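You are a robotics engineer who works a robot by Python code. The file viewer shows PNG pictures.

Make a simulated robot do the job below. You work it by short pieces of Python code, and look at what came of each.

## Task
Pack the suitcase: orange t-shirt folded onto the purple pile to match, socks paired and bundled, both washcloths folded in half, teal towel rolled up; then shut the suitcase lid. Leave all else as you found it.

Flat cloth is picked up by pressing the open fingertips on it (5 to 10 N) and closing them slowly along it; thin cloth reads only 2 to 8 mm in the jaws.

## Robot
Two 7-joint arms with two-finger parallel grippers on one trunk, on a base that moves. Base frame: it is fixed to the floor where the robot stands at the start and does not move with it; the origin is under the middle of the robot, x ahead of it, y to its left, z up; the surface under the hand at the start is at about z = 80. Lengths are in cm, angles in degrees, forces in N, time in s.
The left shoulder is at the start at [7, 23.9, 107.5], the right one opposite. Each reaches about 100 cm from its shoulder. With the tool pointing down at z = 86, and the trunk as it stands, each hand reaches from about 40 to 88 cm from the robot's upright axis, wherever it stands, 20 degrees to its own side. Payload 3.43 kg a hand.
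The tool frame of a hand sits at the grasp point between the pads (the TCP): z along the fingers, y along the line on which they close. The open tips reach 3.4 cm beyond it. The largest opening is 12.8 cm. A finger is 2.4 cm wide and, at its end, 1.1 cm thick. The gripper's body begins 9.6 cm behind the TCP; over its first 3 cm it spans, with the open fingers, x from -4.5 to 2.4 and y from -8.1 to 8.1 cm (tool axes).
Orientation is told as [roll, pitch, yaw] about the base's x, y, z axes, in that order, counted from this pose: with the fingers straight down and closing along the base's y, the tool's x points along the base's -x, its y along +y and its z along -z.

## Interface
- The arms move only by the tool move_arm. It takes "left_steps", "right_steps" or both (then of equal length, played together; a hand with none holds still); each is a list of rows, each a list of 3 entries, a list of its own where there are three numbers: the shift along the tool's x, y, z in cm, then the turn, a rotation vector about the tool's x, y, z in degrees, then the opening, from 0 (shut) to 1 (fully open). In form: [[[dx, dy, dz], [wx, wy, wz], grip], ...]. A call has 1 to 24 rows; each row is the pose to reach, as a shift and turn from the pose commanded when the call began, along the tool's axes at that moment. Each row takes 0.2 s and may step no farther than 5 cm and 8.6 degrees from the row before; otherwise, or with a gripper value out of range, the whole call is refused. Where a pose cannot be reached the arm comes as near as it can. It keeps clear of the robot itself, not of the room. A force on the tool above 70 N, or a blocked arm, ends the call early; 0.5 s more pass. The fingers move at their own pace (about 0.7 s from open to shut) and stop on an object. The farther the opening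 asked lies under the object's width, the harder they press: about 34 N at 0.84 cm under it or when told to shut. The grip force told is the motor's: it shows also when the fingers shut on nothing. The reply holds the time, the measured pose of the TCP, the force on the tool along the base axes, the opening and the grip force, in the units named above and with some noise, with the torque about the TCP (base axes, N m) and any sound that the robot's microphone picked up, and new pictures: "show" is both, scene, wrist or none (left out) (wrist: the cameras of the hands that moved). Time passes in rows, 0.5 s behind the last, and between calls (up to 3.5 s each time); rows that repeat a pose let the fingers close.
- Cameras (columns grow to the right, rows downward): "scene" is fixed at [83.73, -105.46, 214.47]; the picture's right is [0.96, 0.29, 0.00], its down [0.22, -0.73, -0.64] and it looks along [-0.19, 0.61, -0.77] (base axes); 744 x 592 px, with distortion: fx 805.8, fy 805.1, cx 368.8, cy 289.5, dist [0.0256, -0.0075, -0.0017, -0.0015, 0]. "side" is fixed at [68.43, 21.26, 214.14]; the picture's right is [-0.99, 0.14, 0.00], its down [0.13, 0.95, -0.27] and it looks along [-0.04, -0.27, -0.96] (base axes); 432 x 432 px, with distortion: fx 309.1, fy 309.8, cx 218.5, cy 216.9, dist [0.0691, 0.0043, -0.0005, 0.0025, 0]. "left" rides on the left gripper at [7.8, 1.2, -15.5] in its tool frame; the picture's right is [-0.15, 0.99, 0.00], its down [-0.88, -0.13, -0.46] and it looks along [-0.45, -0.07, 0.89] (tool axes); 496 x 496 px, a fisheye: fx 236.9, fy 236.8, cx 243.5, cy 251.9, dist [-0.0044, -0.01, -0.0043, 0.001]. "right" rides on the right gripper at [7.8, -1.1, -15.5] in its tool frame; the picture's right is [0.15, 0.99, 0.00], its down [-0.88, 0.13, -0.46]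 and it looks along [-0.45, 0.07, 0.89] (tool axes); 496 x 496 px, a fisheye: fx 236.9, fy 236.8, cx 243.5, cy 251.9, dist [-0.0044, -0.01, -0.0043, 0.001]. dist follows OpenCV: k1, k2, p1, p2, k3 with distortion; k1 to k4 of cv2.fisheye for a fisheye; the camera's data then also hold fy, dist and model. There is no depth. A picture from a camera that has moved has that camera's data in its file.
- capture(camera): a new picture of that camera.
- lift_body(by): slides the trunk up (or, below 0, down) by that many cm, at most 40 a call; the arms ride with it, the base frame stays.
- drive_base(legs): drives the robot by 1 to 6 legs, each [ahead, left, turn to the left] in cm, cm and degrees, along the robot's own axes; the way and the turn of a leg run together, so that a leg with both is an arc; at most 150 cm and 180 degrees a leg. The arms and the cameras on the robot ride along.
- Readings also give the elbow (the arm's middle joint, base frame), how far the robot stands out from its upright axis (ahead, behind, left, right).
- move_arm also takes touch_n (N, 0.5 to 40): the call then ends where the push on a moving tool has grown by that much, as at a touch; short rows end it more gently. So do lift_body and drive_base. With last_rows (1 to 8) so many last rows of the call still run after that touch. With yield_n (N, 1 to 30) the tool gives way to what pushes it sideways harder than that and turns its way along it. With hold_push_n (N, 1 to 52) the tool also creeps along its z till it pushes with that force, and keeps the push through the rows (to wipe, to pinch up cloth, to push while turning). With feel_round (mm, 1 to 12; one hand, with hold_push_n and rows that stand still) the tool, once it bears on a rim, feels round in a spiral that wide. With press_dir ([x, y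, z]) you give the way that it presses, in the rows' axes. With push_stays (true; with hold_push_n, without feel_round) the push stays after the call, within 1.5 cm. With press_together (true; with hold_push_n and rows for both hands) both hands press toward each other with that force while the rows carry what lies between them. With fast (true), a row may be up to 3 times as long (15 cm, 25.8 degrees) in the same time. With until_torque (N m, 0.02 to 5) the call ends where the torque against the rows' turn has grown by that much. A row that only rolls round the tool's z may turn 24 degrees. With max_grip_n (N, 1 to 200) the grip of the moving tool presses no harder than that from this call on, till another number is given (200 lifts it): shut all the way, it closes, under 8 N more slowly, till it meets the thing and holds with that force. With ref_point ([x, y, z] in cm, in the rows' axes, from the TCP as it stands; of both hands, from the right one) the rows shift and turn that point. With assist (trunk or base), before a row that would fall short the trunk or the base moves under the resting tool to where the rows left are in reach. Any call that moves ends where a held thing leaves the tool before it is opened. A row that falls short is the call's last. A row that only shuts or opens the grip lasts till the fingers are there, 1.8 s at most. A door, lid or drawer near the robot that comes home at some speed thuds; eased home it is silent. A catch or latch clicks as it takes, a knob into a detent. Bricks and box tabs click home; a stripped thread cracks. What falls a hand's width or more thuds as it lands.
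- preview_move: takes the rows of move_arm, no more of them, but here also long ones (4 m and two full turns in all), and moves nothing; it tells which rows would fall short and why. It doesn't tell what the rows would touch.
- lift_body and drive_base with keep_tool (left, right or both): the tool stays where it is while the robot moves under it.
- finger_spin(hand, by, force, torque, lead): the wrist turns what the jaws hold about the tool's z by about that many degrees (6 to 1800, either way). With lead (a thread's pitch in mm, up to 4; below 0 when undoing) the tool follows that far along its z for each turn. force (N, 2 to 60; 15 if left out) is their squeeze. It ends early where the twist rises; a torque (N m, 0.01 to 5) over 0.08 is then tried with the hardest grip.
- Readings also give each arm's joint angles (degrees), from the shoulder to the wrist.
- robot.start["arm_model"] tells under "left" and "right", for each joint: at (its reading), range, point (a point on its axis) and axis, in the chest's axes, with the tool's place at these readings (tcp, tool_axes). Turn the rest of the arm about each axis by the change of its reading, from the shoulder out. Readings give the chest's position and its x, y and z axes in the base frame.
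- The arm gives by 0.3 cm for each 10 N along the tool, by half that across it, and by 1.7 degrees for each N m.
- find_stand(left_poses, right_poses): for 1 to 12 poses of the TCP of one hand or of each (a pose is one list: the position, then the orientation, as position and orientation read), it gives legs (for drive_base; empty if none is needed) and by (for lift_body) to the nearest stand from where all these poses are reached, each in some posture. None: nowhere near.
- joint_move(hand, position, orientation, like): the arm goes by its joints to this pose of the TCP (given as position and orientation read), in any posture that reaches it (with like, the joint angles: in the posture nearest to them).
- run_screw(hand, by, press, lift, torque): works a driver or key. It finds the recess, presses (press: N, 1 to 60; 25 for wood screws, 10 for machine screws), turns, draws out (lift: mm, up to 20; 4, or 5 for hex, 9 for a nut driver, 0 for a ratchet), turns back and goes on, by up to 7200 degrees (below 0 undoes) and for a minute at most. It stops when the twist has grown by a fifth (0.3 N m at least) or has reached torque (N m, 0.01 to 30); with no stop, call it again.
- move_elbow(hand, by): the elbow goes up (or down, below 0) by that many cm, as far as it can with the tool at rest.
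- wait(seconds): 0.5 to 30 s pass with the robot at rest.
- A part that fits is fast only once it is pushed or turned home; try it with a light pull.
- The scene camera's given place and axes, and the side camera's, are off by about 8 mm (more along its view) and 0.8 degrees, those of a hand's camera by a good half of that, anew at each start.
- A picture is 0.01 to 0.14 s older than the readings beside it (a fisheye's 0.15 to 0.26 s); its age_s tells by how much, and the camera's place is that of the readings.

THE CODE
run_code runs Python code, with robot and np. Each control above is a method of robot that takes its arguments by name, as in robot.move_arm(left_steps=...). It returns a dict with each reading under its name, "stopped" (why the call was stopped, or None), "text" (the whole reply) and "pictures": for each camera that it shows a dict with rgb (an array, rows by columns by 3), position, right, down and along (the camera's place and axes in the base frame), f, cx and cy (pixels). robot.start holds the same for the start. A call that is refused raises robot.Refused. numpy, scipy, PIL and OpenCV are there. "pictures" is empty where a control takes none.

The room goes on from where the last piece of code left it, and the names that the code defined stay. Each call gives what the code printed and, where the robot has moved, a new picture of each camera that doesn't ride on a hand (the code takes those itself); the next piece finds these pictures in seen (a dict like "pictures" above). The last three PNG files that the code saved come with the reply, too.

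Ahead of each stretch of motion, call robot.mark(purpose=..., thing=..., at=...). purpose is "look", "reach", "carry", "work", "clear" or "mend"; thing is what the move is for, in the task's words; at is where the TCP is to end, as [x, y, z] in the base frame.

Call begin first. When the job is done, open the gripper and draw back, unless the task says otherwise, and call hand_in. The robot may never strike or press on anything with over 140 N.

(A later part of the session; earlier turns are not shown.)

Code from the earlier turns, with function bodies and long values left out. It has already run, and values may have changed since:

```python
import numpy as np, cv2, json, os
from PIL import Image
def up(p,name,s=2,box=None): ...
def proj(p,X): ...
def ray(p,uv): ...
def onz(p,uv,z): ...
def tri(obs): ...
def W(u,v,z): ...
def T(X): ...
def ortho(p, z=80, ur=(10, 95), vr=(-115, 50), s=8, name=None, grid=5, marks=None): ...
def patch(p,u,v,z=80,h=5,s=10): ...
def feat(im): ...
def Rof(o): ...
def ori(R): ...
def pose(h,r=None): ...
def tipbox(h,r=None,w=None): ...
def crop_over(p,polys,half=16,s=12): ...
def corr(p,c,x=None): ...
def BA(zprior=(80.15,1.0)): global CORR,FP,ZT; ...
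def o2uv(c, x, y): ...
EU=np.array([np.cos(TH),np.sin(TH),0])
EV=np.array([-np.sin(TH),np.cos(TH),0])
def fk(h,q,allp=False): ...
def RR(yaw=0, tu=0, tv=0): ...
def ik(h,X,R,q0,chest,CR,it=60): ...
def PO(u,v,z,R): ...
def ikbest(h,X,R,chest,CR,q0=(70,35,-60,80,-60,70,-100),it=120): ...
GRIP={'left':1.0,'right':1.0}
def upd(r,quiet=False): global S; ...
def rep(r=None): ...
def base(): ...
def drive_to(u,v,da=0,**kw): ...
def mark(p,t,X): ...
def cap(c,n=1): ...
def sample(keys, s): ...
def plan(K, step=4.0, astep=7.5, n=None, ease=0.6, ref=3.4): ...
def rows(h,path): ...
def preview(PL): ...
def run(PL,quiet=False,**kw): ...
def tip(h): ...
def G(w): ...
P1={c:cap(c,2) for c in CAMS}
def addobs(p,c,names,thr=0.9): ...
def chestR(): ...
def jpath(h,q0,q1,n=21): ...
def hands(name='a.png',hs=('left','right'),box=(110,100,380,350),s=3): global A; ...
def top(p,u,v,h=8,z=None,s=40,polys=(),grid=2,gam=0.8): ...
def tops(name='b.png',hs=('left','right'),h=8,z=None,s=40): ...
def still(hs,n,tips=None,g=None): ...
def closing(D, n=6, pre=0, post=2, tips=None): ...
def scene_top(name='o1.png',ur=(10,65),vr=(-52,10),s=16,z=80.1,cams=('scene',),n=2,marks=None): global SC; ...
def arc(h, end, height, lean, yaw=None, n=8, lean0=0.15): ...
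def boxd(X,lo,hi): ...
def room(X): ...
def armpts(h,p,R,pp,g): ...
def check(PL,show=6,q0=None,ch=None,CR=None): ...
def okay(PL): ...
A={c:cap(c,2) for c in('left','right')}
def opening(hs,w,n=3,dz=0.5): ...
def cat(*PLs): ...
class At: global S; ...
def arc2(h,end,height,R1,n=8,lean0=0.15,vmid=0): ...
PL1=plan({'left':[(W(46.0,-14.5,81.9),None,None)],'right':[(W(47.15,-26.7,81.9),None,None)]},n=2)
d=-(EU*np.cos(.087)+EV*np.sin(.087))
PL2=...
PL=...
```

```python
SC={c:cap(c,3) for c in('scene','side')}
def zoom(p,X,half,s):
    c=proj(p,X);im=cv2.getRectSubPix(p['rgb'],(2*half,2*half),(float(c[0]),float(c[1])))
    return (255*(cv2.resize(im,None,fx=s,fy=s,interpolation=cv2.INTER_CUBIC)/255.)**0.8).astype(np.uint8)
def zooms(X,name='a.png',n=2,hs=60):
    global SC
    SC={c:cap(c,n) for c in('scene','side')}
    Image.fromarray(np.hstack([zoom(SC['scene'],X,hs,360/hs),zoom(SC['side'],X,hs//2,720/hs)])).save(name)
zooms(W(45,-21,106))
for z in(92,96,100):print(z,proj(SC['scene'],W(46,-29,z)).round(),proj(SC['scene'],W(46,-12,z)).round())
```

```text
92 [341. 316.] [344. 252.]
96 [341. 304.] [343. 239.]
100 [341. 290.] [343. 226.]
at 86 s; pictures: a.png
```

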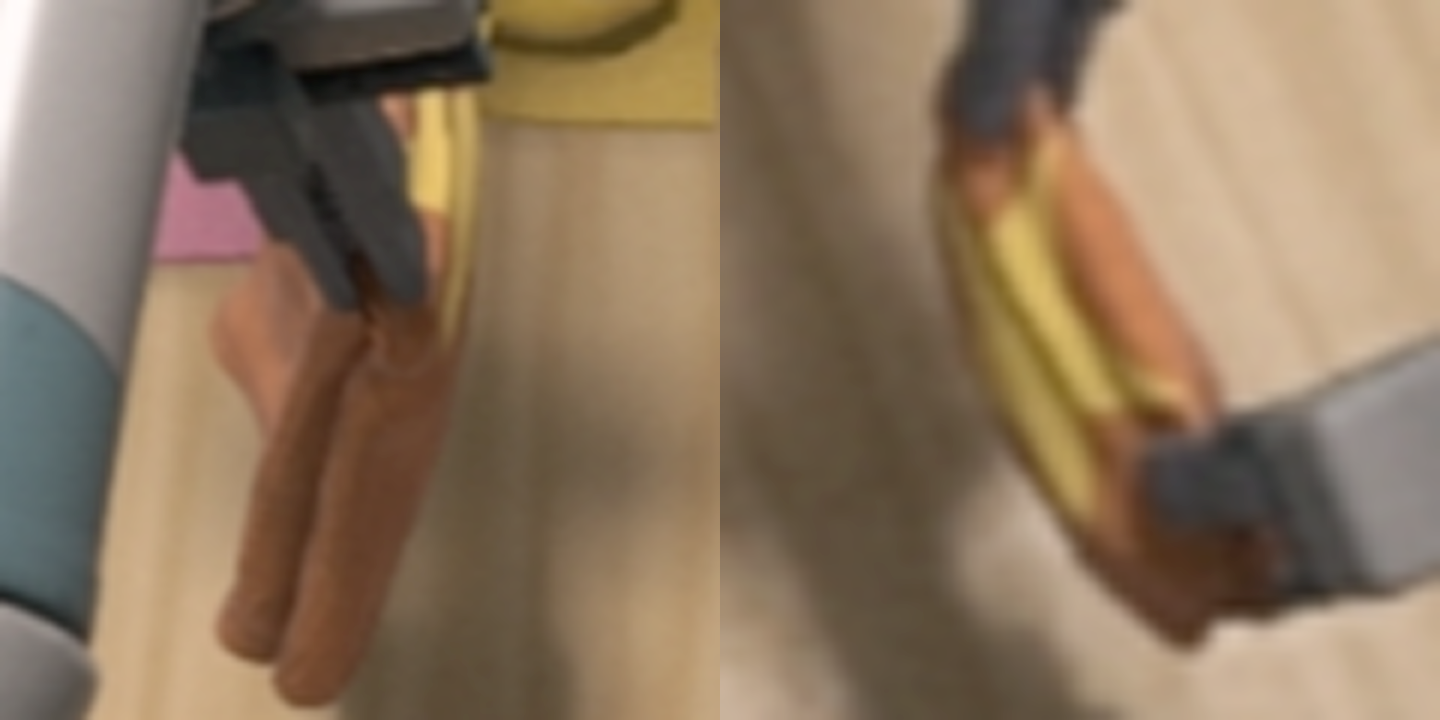

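```python
mark('carry','folded orange t-shirt',W(46,-67.8,119))
r=drive_to(-14,-61.9)
zooms(W(45,-62,106));hands('b.png',box=(60,20,430,380),s=2.2)
```

```text
t 89.2 stopped: None {}
  l tcp [ 45.19 -55.34 118.98] tip [ 46.   -56.26 115.81] zax [ 0.24 -0.27 -0.93] yax [-0.97 -0.03 -0.24] F [-0.3 -0.1 -0.4] w 0.81 gf 7.8 q [91, 32, -69, 111, -93, 92, -11]
  r tcp [ 45.14 -68.84 118.89] tip [ 45.94 -67.92 115.71] zax [ 0.23  0.27 -0.93] yax [ 0.97 -0.03  0.23] F [ 0.6  0.9 -0.7] w 0.73 gf 29.8 q [90, 31, -67, 111, -93, 93, -11]
base (array([-14.00937355, -61.85473266]), np.float64(-0.6499999999999986)) [4.51, -63.14, 127.53]
at 90 s; pictures: scene, side, a.png, b.png
```

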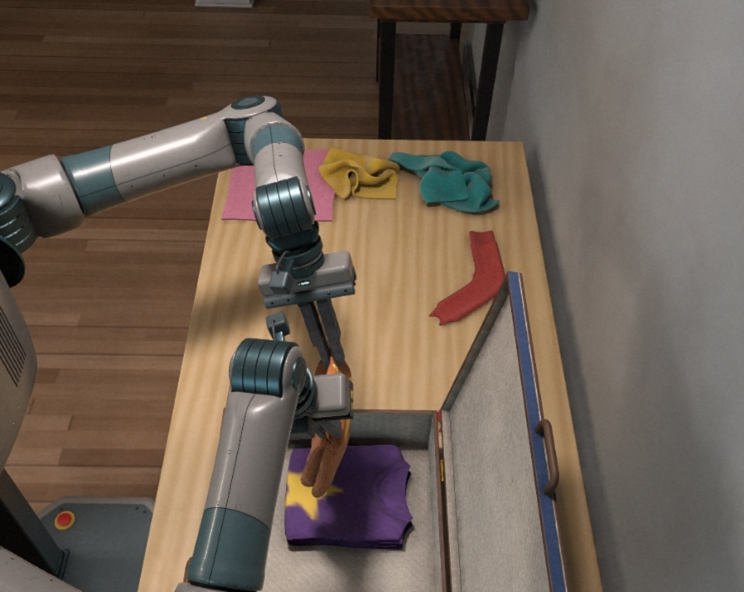

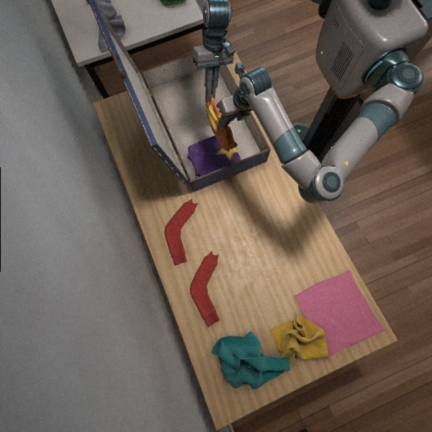

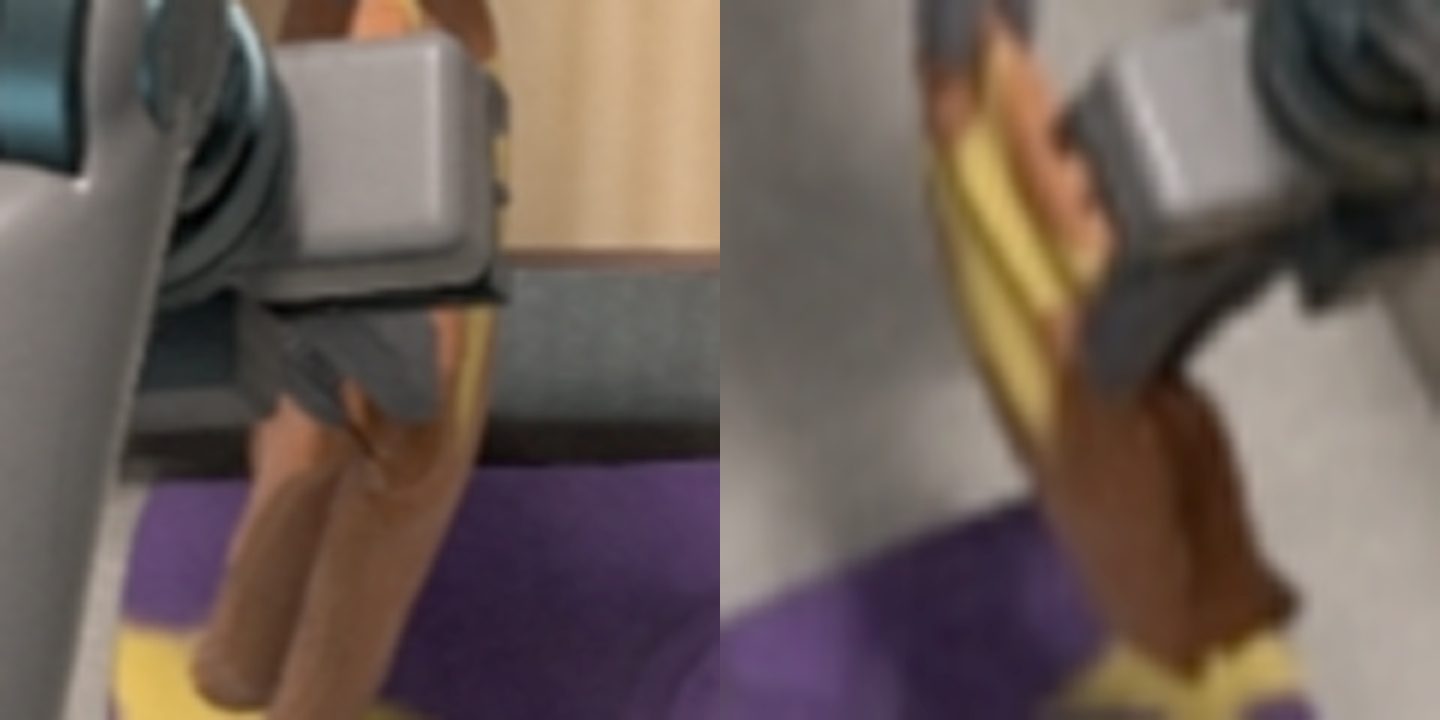

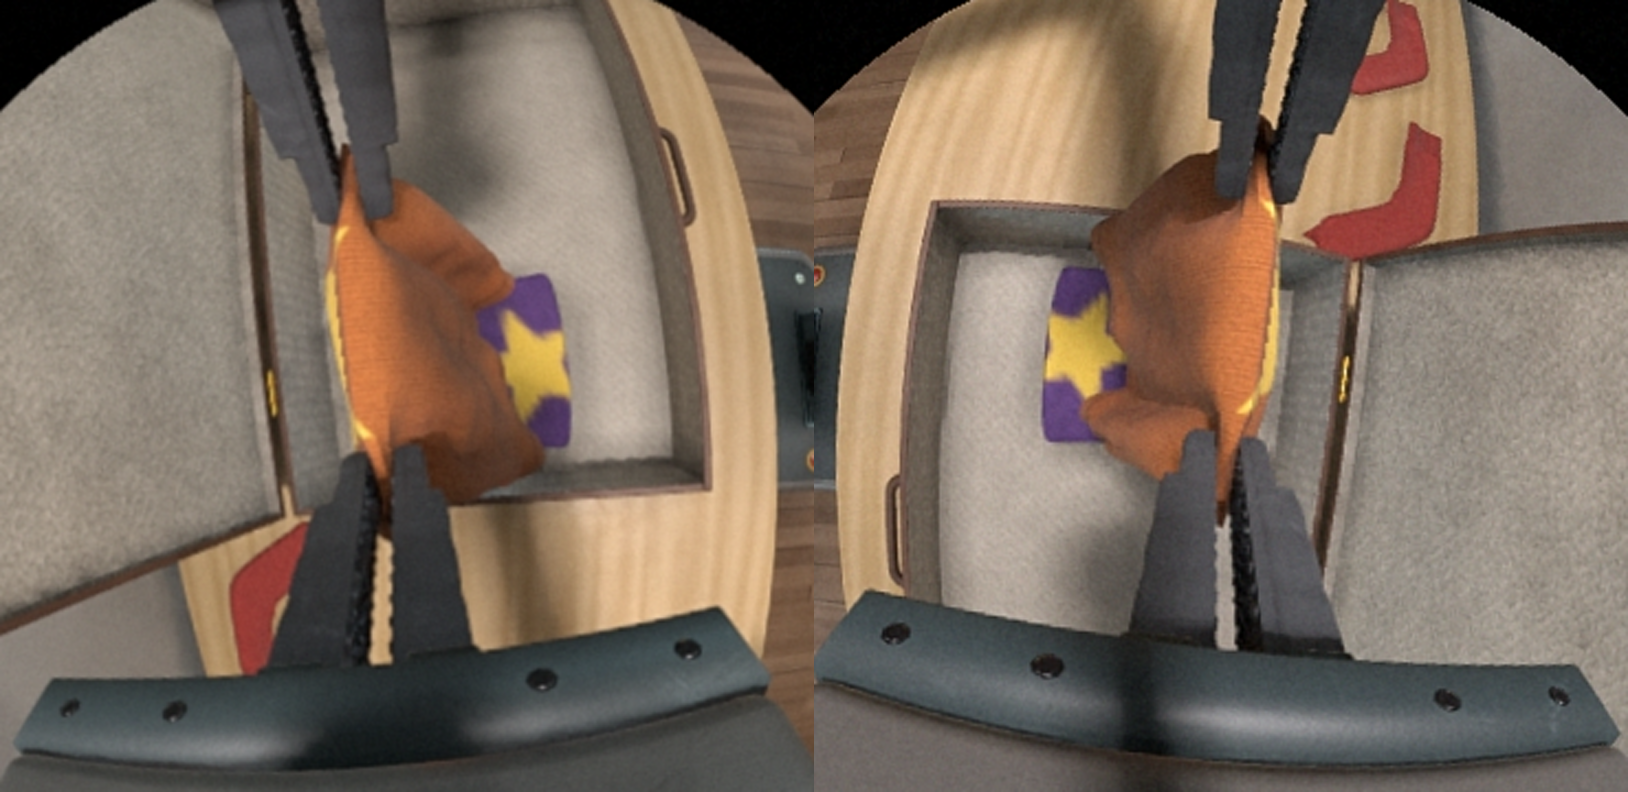

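```python
def hp(x,y,box=(60,20,430,380),s=2.2):
    w=round((box[2]-box[0])*s);c='left' if x<w else 'right';x=x%w
    return (A[c],((x+.5)/s-.5+box[0],(y+.5)/s-.5+box[1]))
for nm,a,b in[('R',(510,290),(1077,408)),('L',(541,457),(1087,232)),('mid',(497,365),(1107,340)),('pileFL',(570,445),(1063,268)),('pileFR',(548,275),(1044,440))]:
    X,e=tri([hp(*a),hp(*b)]);print(nm,T(X).round(1),e)
for uv in[(319,497),(306,485)]:
    print([T(onz(SC['scene'],[uv],z)).round(1) for z in(96,98,100)])
up(SC['scene'],'a.png',6,(270,350,400,510))
```

```text
R [ 40.9 -66.9  96.1] [0.18, 0.18]
L [ 40.  -54.5  98.9] [0.11, 0.11]
mid [ 42.7 -61.5  93.7] [0.21, 0.21]
pileFL [ 37.7 -53.7  83.5] [0.27, 0.27]
pileFR [ 37.8 -70.6  83.5] [0.12, 0.12]
[array([ 43.6, -68.9,  96. ]), array([ 43.7, -69.9,  98. ]), array([ 43.8, -70.8, 100. ])]
[array([ 41.4, -66.8,  96. ]), array([ 41.5, -67.8,  98. ]), array([ 41.7, -68.8, 100. ])]
at 90 s; pictures: a.png
```

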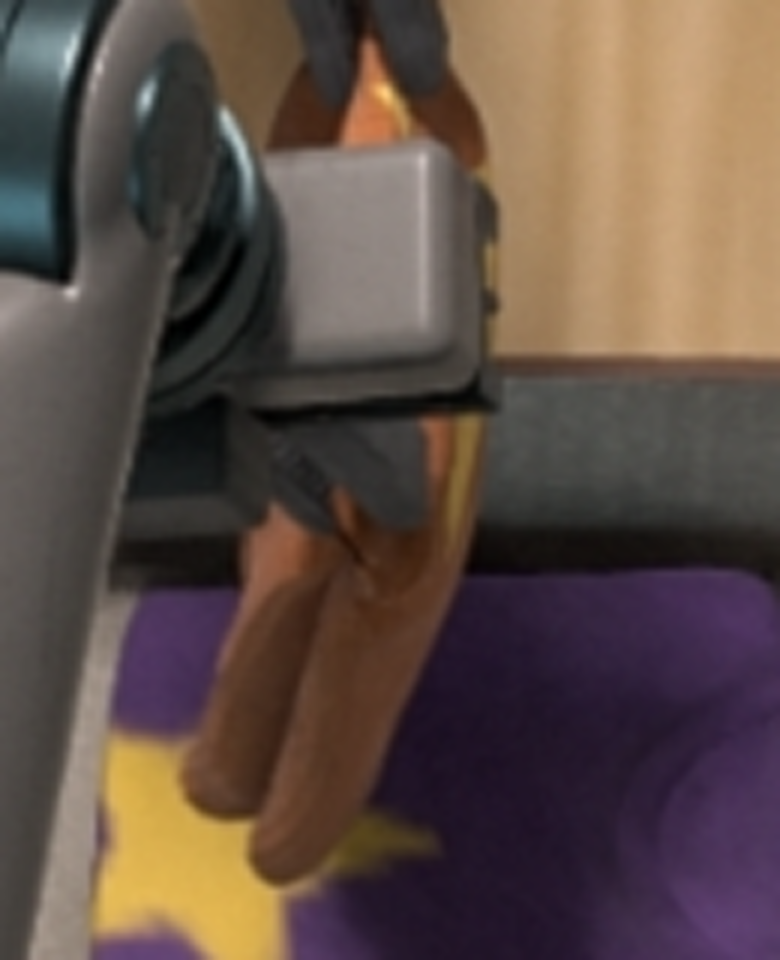

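```python
def both(keys,vc,half,side=16,g=None):
    return {'left':[(W(u,vc+half,z),RR(90,tu,side),g) for u,z,tu in keys],'right':[(W(u,vc-half,z),RR(-90,tu,-side),g) for u,z,tu in keys]}
PL=plan(both([(57,112,-20),(61.3,106,-24),(59.5,103.2,-25),(54,101.3,-26)],-61.9,6.1),step=2.2)
with At(PL): PL2=plan(both([(46,96,-27),(41,90,-27),(39.6,86.8,-27)],-61.9,6.1),step=2)
ok=okay(cat(PL,PL2))
if ok:
    mark('carry','folded orange t-shirt onto the purple pile',PL2['right'][-1][0])
    run(PL);zooms(W(55,-62,92));hands('b.png',box=(60,20,430,380),s=2.2)
```

```text
chk left ikerr 0.1 margin (15, np.int64(4)) {'case': (1.9, 'body', 27), 'lid': (4.8, 'finger', 9)} qend [60, 37, -86, 128, -145, 78, 2]
 chk right ikerr 0.0 margin (16, np.int64(4)) {'case': (1.4, 'body', 27), 'lid': (4.8, 'finger', 9)} qend [58, 36, -84, 128, -145, 78, 1]
 chk arms apart 1.4 row 0
28 rows: every row is in reach
t 93.5 stopped: None {}
  l tcp [ 52.54 -54.81 104.17] tip [ 54.01 -55.72 101.24] zax [ 0.43 -0.27 -0.86] yax [-0.9  -0.06 -0.43] F [ 0.2 -2.1 -1. ] w 0.81 gf 8.1 q [76, 33, -76, 110, -120, 77, -15]
  r tcp [ 52.52 -68.78 104.2 ] tip [ 53.99 -67.88 101.27] zax [ 0.43  0.26 -0.86] yax [ 0.9  -0.06  0.43] F [ 1.2  1.4 -0.3] w 0.72 gf 29.1 q [76, 32, -75, 109, -120, 78, -16]
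at 93 s; pictures: scene, side, a.png, b.png
```

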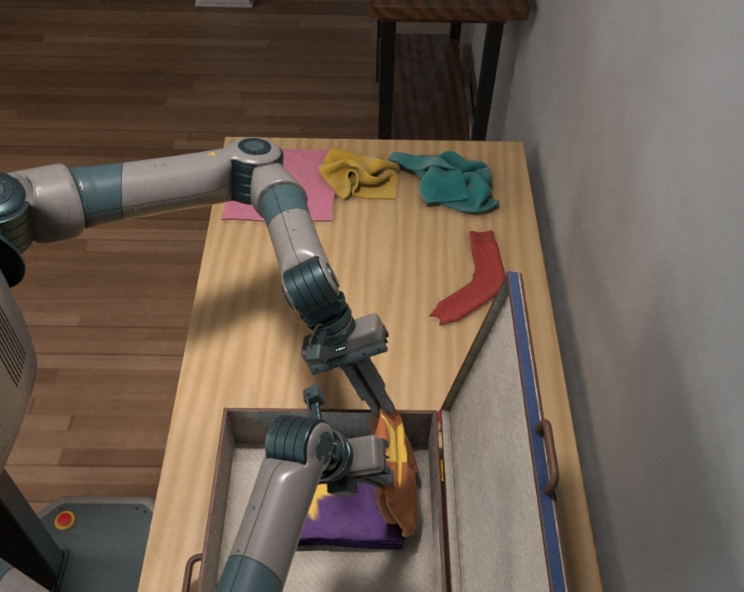

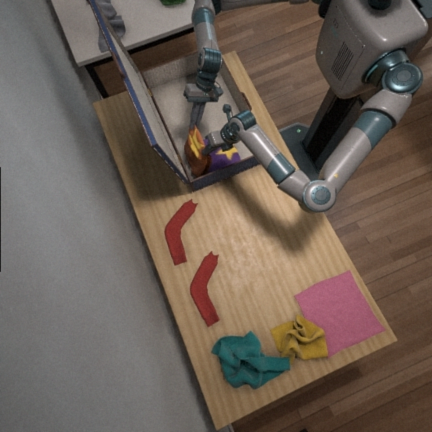

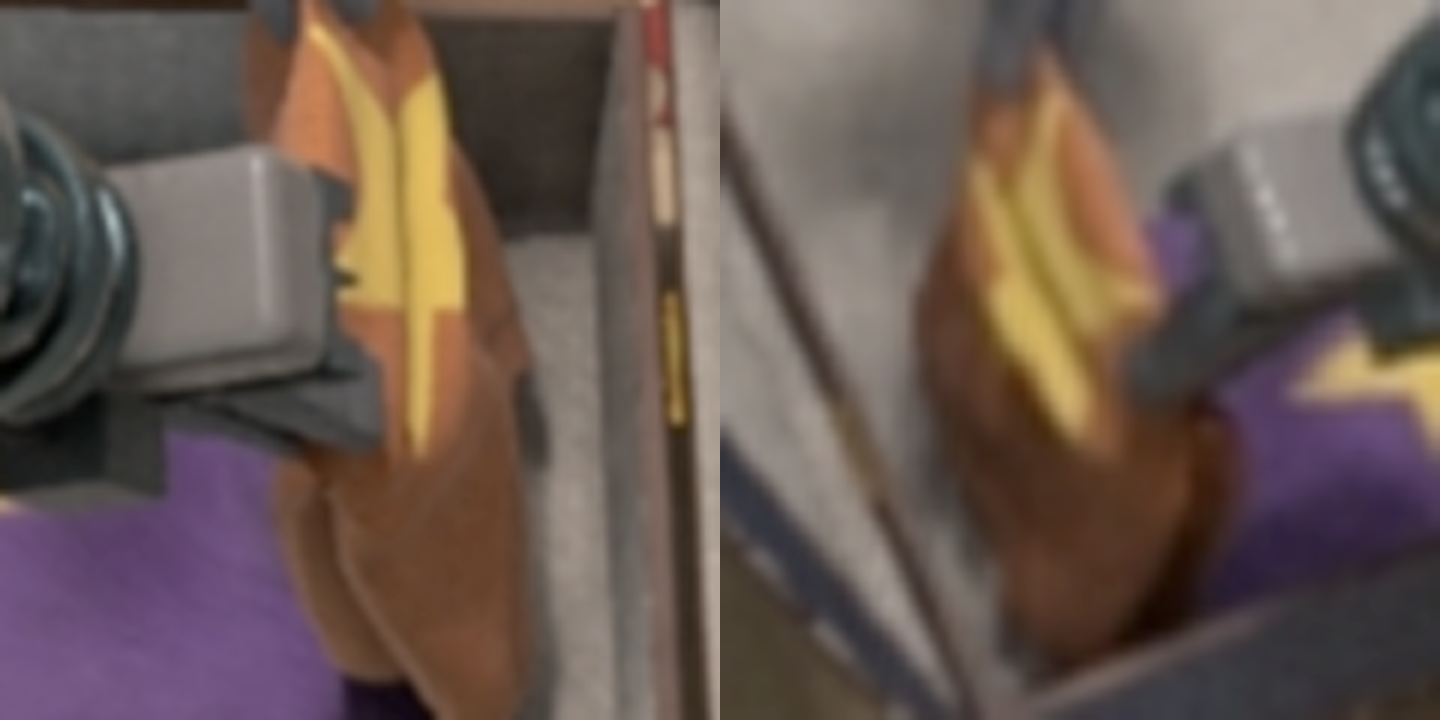

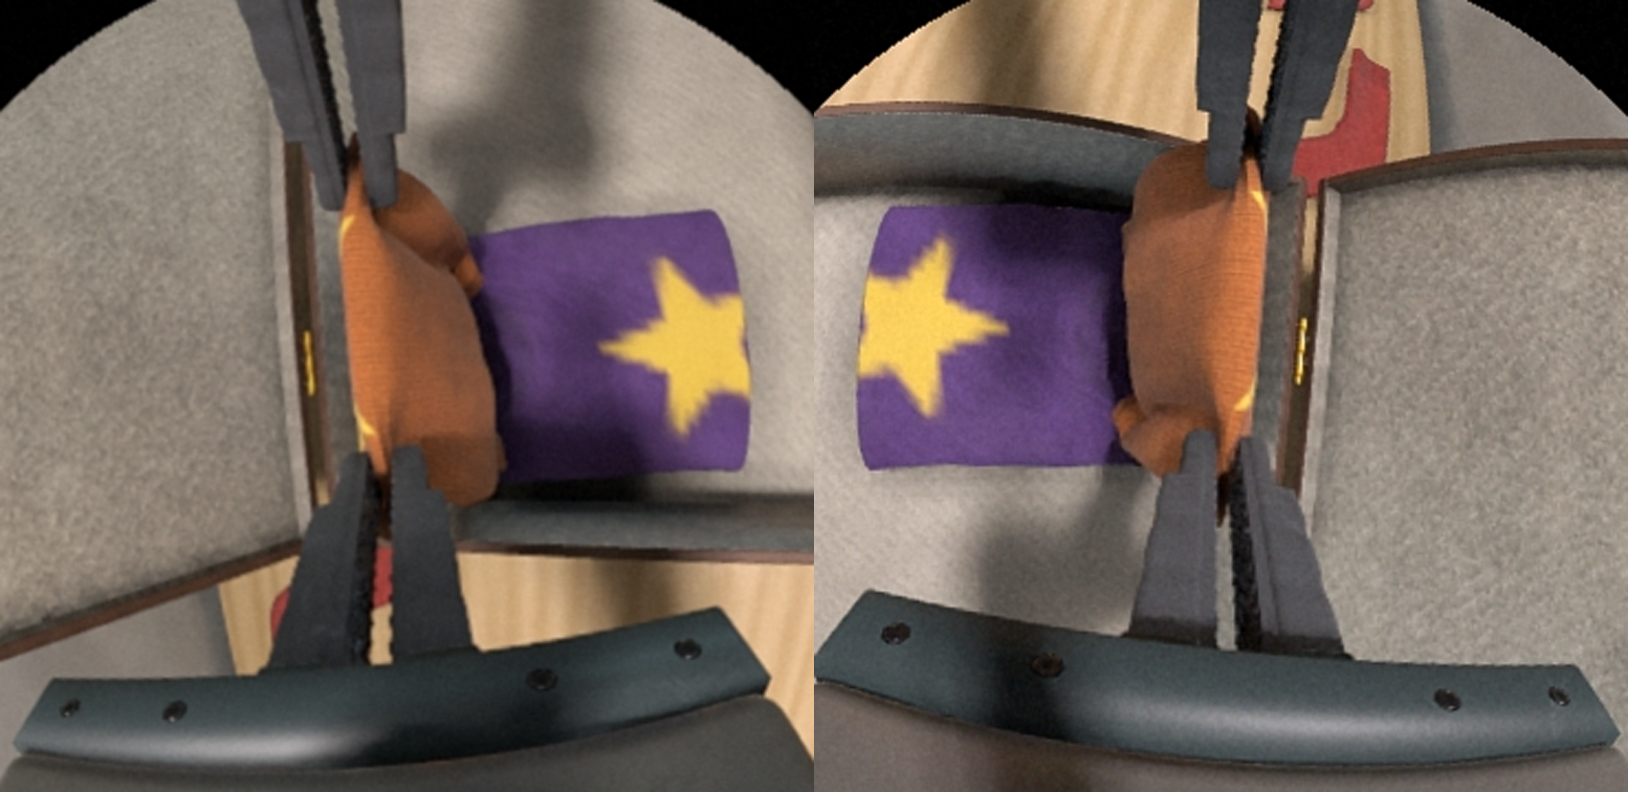

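```python
PL=plan(both([(46.5,96,-27),(41.8,90.3,-27),(40.2,87.0,-27)],-61.9,6.1),step=1.8)
if okay(PL):
    run(PL);zooms(W(50,-62,85),hs=90);hands('b.png',box=(60,20,430,380),s=2.2)
```

```text
chk left ikerr 0.0 margin (16, np.int64(4)) {'case': (2.0, 'finger', 12)} qend [60, 37, -85, 128, -145, 78, 1]
 chk right ikerr 0.0 margin (16, np.int64(4)) {'case': (1.7, 'body', 12)} qend [59, 37, -84, 127, -145, 78, 0]
 chk arms apart 1.7 row 12
13 rows: every row is in reach
t 96.6 stopped: None {}
  l tcp [ 38.61 -54.94  90.06] tip [ 40.14 -55.85  87.16] zax [ 0.45 -0.27 -0.85] yax [-0.89 -0.07 -0.45] F [-0.5 -1.8  1. ] w 0.82 gf 7.8 q [59, 37, -85, 128, -145, 78, 2]
  r tcp [ 38.69 -68.93  89.95] tip [ 40.22 -68.03  87.05] zax [ 0.45  0.27 -0.85] yax [ 0.89 -0.06  0.45] F [0.9 1.6 0.6] w 0.72 gf 30.1 q [58, 36, -84, 128, -145, 78, 0]
at 99 s; pictures: scene, side, a.png, b.png
```

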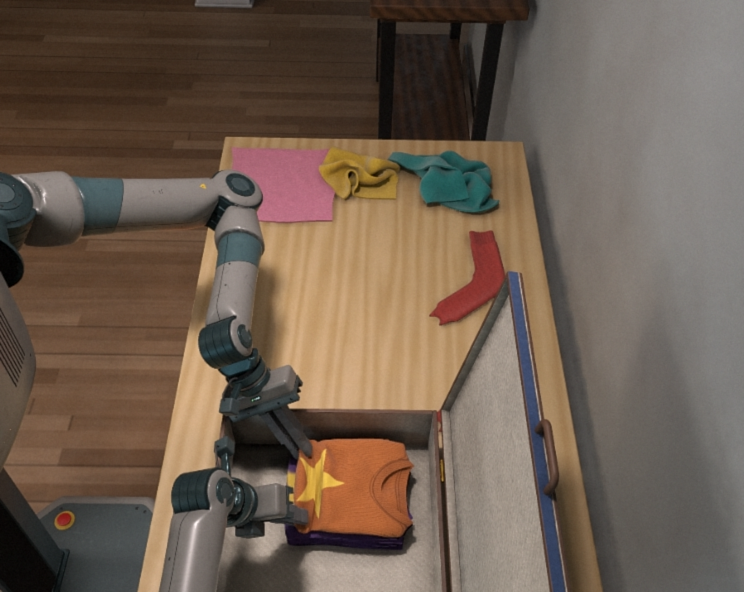

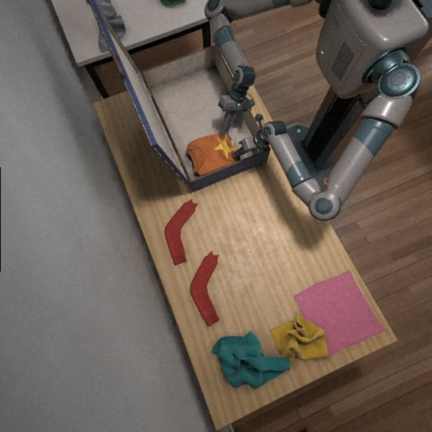

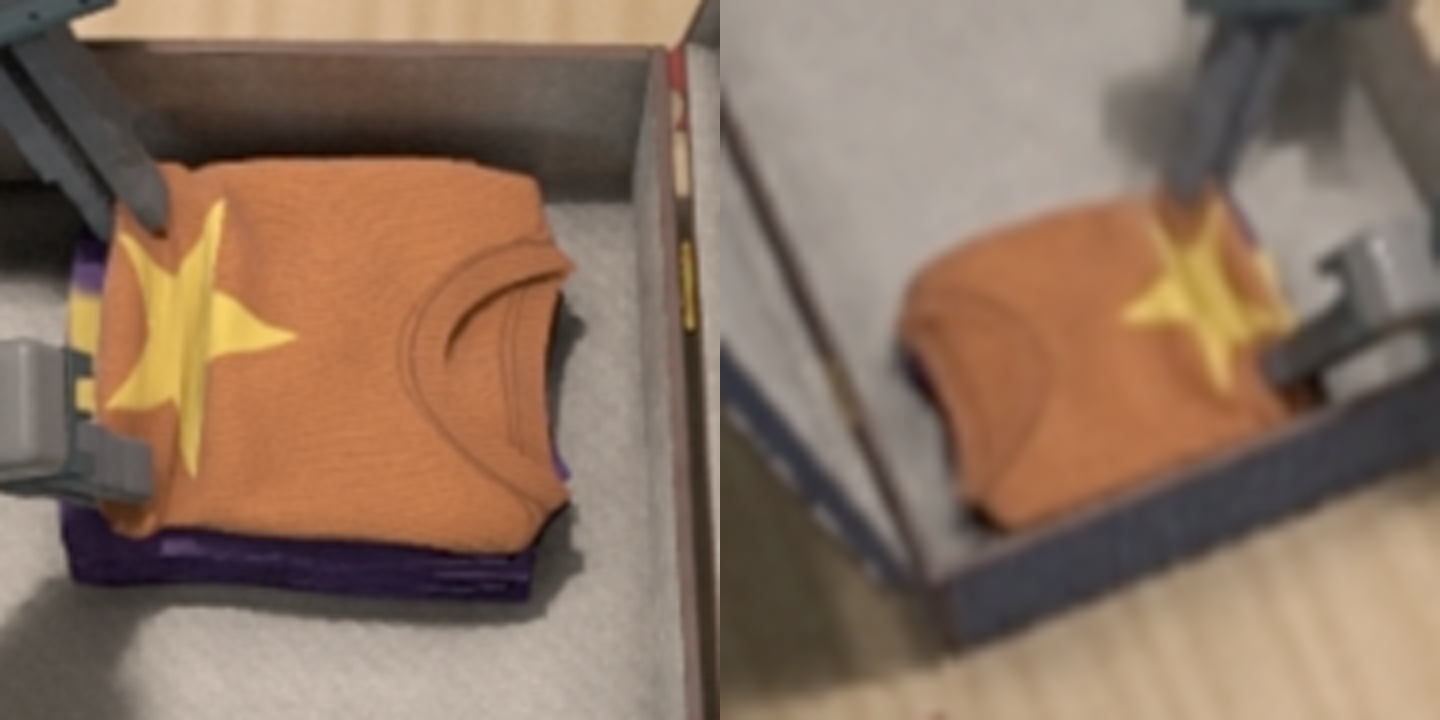

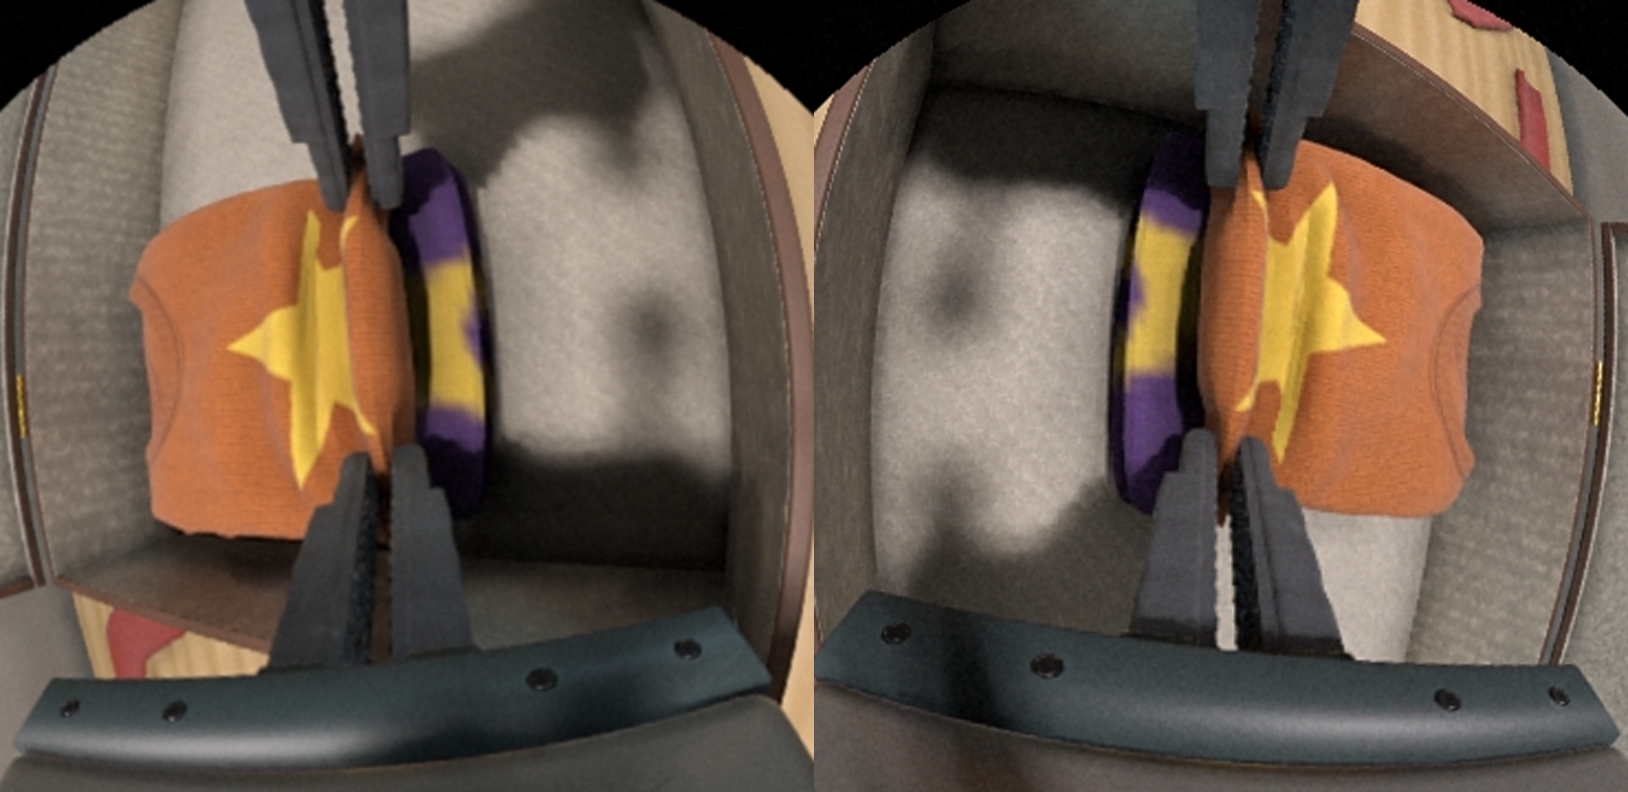

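```python
P0_=plan(both([(39.8,86.7,-27)],-61.9,6.1),n=1)
with At(P0_): P1_=opening(['left','right'],3.2,3,0.3)
with At(P1_):
    P2_=plan({'left':[(W(38,-55.3,90.5),RR(90,-25,16),G(3.5)),(W(40,-47,100),RR(80,-10,12),G(4)),(W(44,-40,103),RR(60,0,8),G(4))],
              'right':[(W(38,-68.5,90.5),RR(-90,-25,-16),G(3.5)),(W(40,-74,99),RR(-80,-10,-12),G(4)),(W(44,-77,103),RR(-60,0,-8),G(4))]},step=3.5)
PL=cat(P0_,P1_,P2_)
if okay(PL):
    mark('clear','orange t-shirt',PL['right'][-1][0])
    run(PL);zooms(W(50,-62,85),hs=90);hands('b.png',box=(20,20,470,380),s=1.8)
```

```text
chk left ikerr 0.0 margin (12, np.int64(4)) {'case': (1.9, 'finger', 4)} qend [83, 47, -77, 108, -88, 92, -59]
 chk right ikerr 0.1 margin (12, np.int64(4)) {'case': (1.3, 'body', 0)} qend [83, 39, -77, 107, -90, 93, -53]
 chk arms apart 1.7 row 0
14 rows: every row is in reach
t 106.9 stopped: None {}
  l tcp [ 44.03 -39.57 106.35] tip [ 44.01 -40.02 102.98] zax [-0.01 -0.13 -0.99] yax [-0.87  0.49 -0.06] F [-0.6  0.5 -0.2] w 4.0 gf 0.1 q [84, 47, -77, 108, -88, 92, -58]
  r tcp [ 43.97 -77.48 106.36] tip [ 43.96 -76.99 103.  ] zax [-0.    0.14 -0.99] yax [0.87 0.49 0.07] F [ 0.3  0.5 -0.1] w 3.84 gf 0.0 q [83, 39, -76, 108, -90, 93, -52]
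at 107 s; pictures: scene, side, a.png, b.png
```

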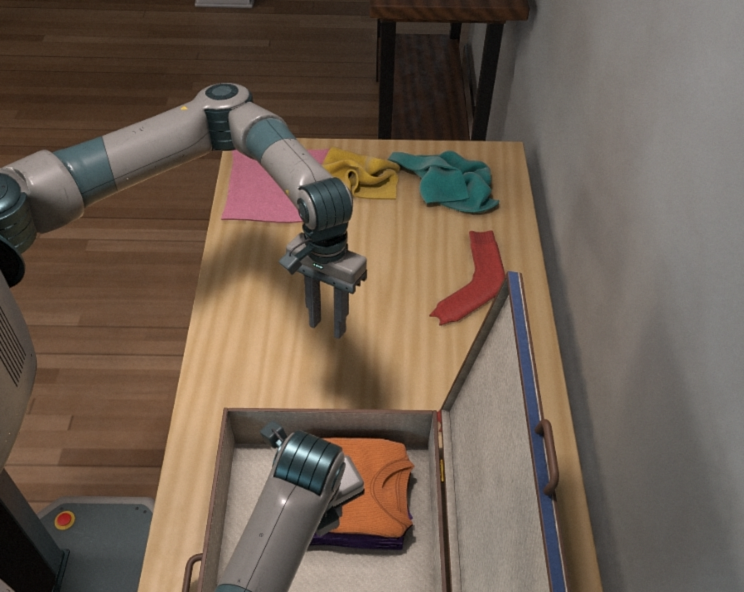

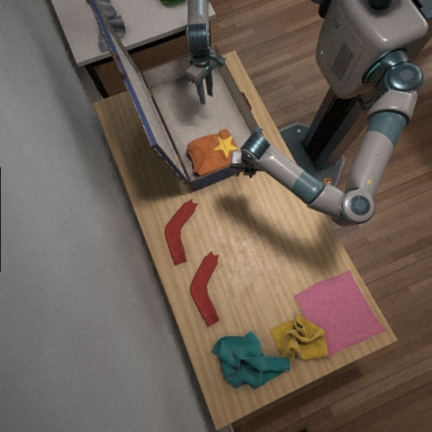

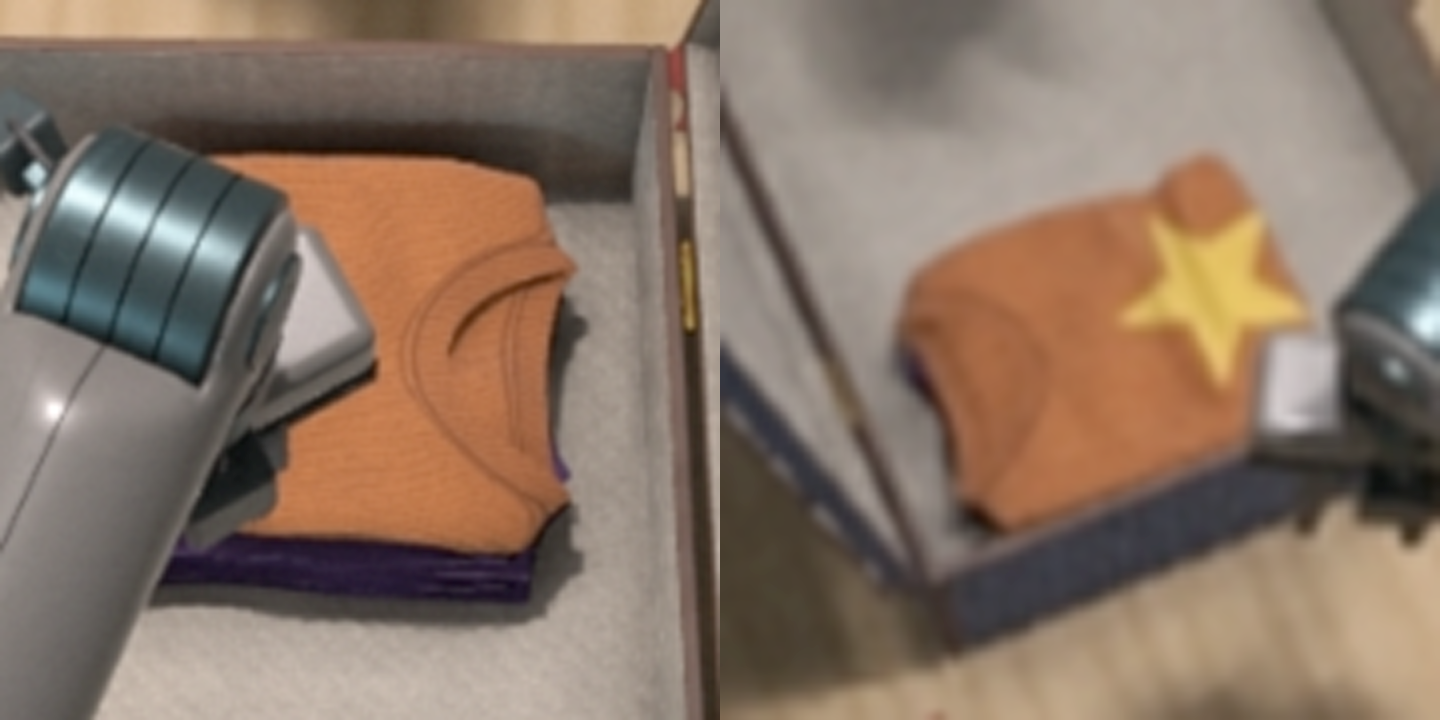

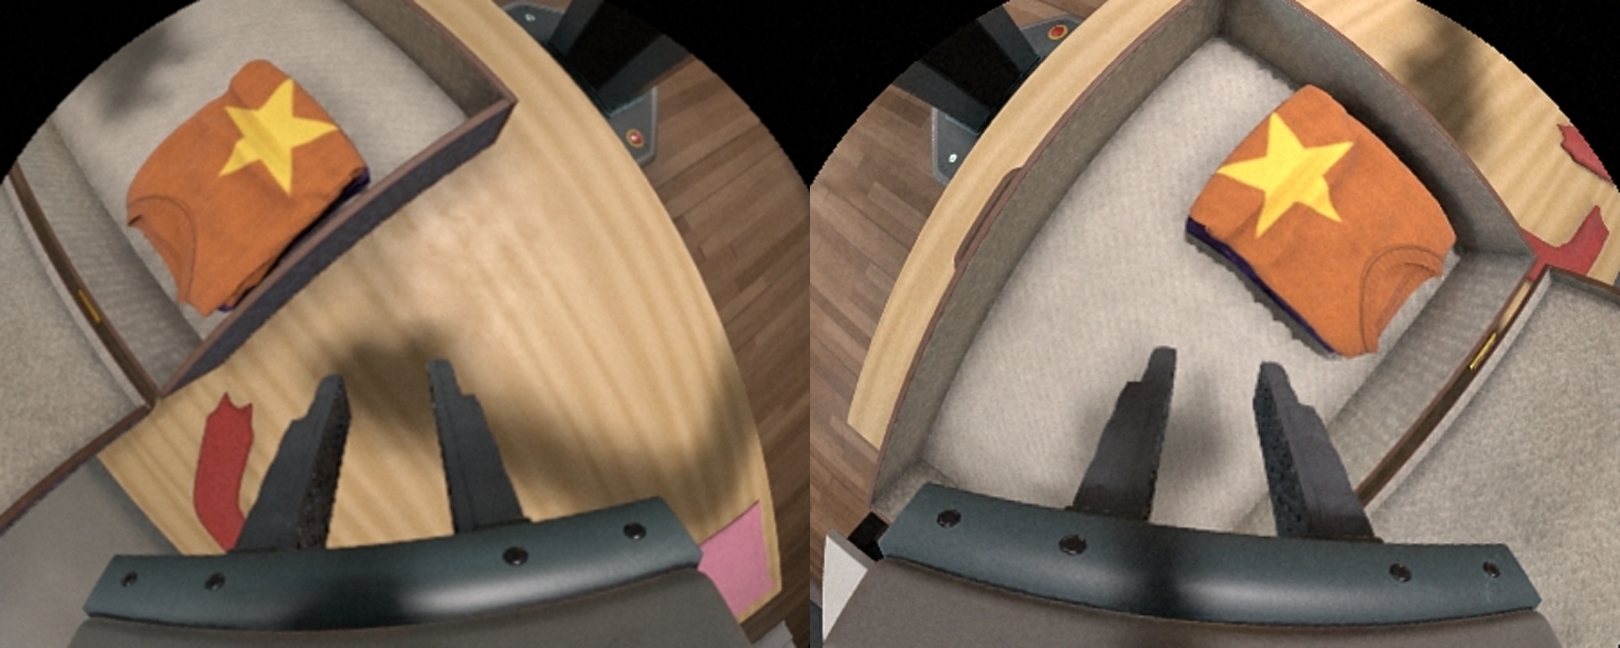

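```python
A={c:cap(c,3) for c in('left','right')}
pile=[np.array([W(37.2,-53.2,84),W(56.9,-52.8,84),W(59.3,-56.5,84),W(58,-61.8,84),W(59.3,-66.7,84),W(57.1,-70.7,84),W(37.3,-70.9,84)])]
Image.fromarray(np.hstack([top(A[c],48,-62,16,85.8,24,pile) for c in('left','right')])).save('b.png')
B=dict(box=(20,20,470,380),s=1.8)
for nm,a,b in[('startop',(219,173),(1341,221)),('armL',(290,195),(1353,141)),('armR',(224,106),(1255,237)),('legL',(337,127),(1275,112)),('legR',(291,77),(1216,174))]:
    X,e=tri([hp(*a,**B),hp(*b,**B)]);print(nm,T(X).round(1),e)
```

```text
startop [ 47.5 -62.2  87.8] [0.13, 0.13]
armL [ 43.9 -55.6  87.8] [0.01, 0.01]
armR [ 43.2 -68.   86.8] [0.03, 0.03]
legL [ 37.3 -58.   87. ] [0.11, 0.11]
legR [ 37.1 -65.7  86.3] [0.16, 0.16]
at 107 s; pictures: b.png
```

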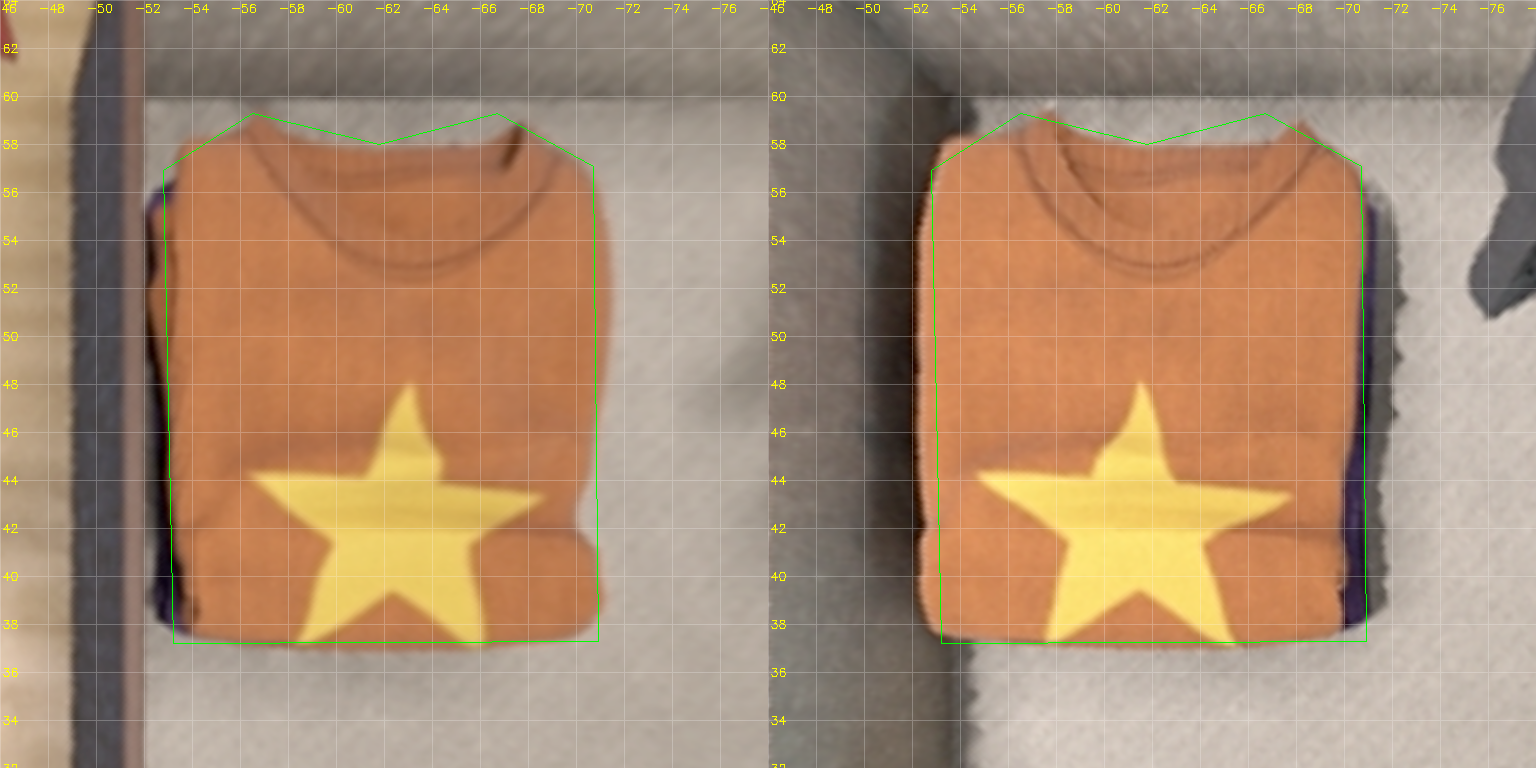

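```python
SC={c:cap(c,3) for c in('scene','side')}
def mask(im,col):
    h=cv2.cvtColor(im,cv2.COLOR_RGB2HSV);H,Sa,V=[h[...,i].astype(int) for i in range(3)]
    return {'red':((H<6)|(H>172))&(Sa>120)&(V>50),'pink':(H>155)&(H<176)&(Sa>60)&(V>70),'yellow':(H>19)&(H<32)&(Sa>150)&(V>50),'teal':(H>75)&(H<105)&(Sa>70)}[col]
a=ortho(corr(P1['left'],'left'),z=80.2,ur=(58,88),vr=(-52,10),s=22,grid=2);b=ortho(SC['side'],z=80.2,ur=(58,88),vr=(-52,10),s=22,grid=2)
Image.fromarray(np.vstack([a,b])).save('a.png')
```

```text
at 107 s; pictures: a.png
```

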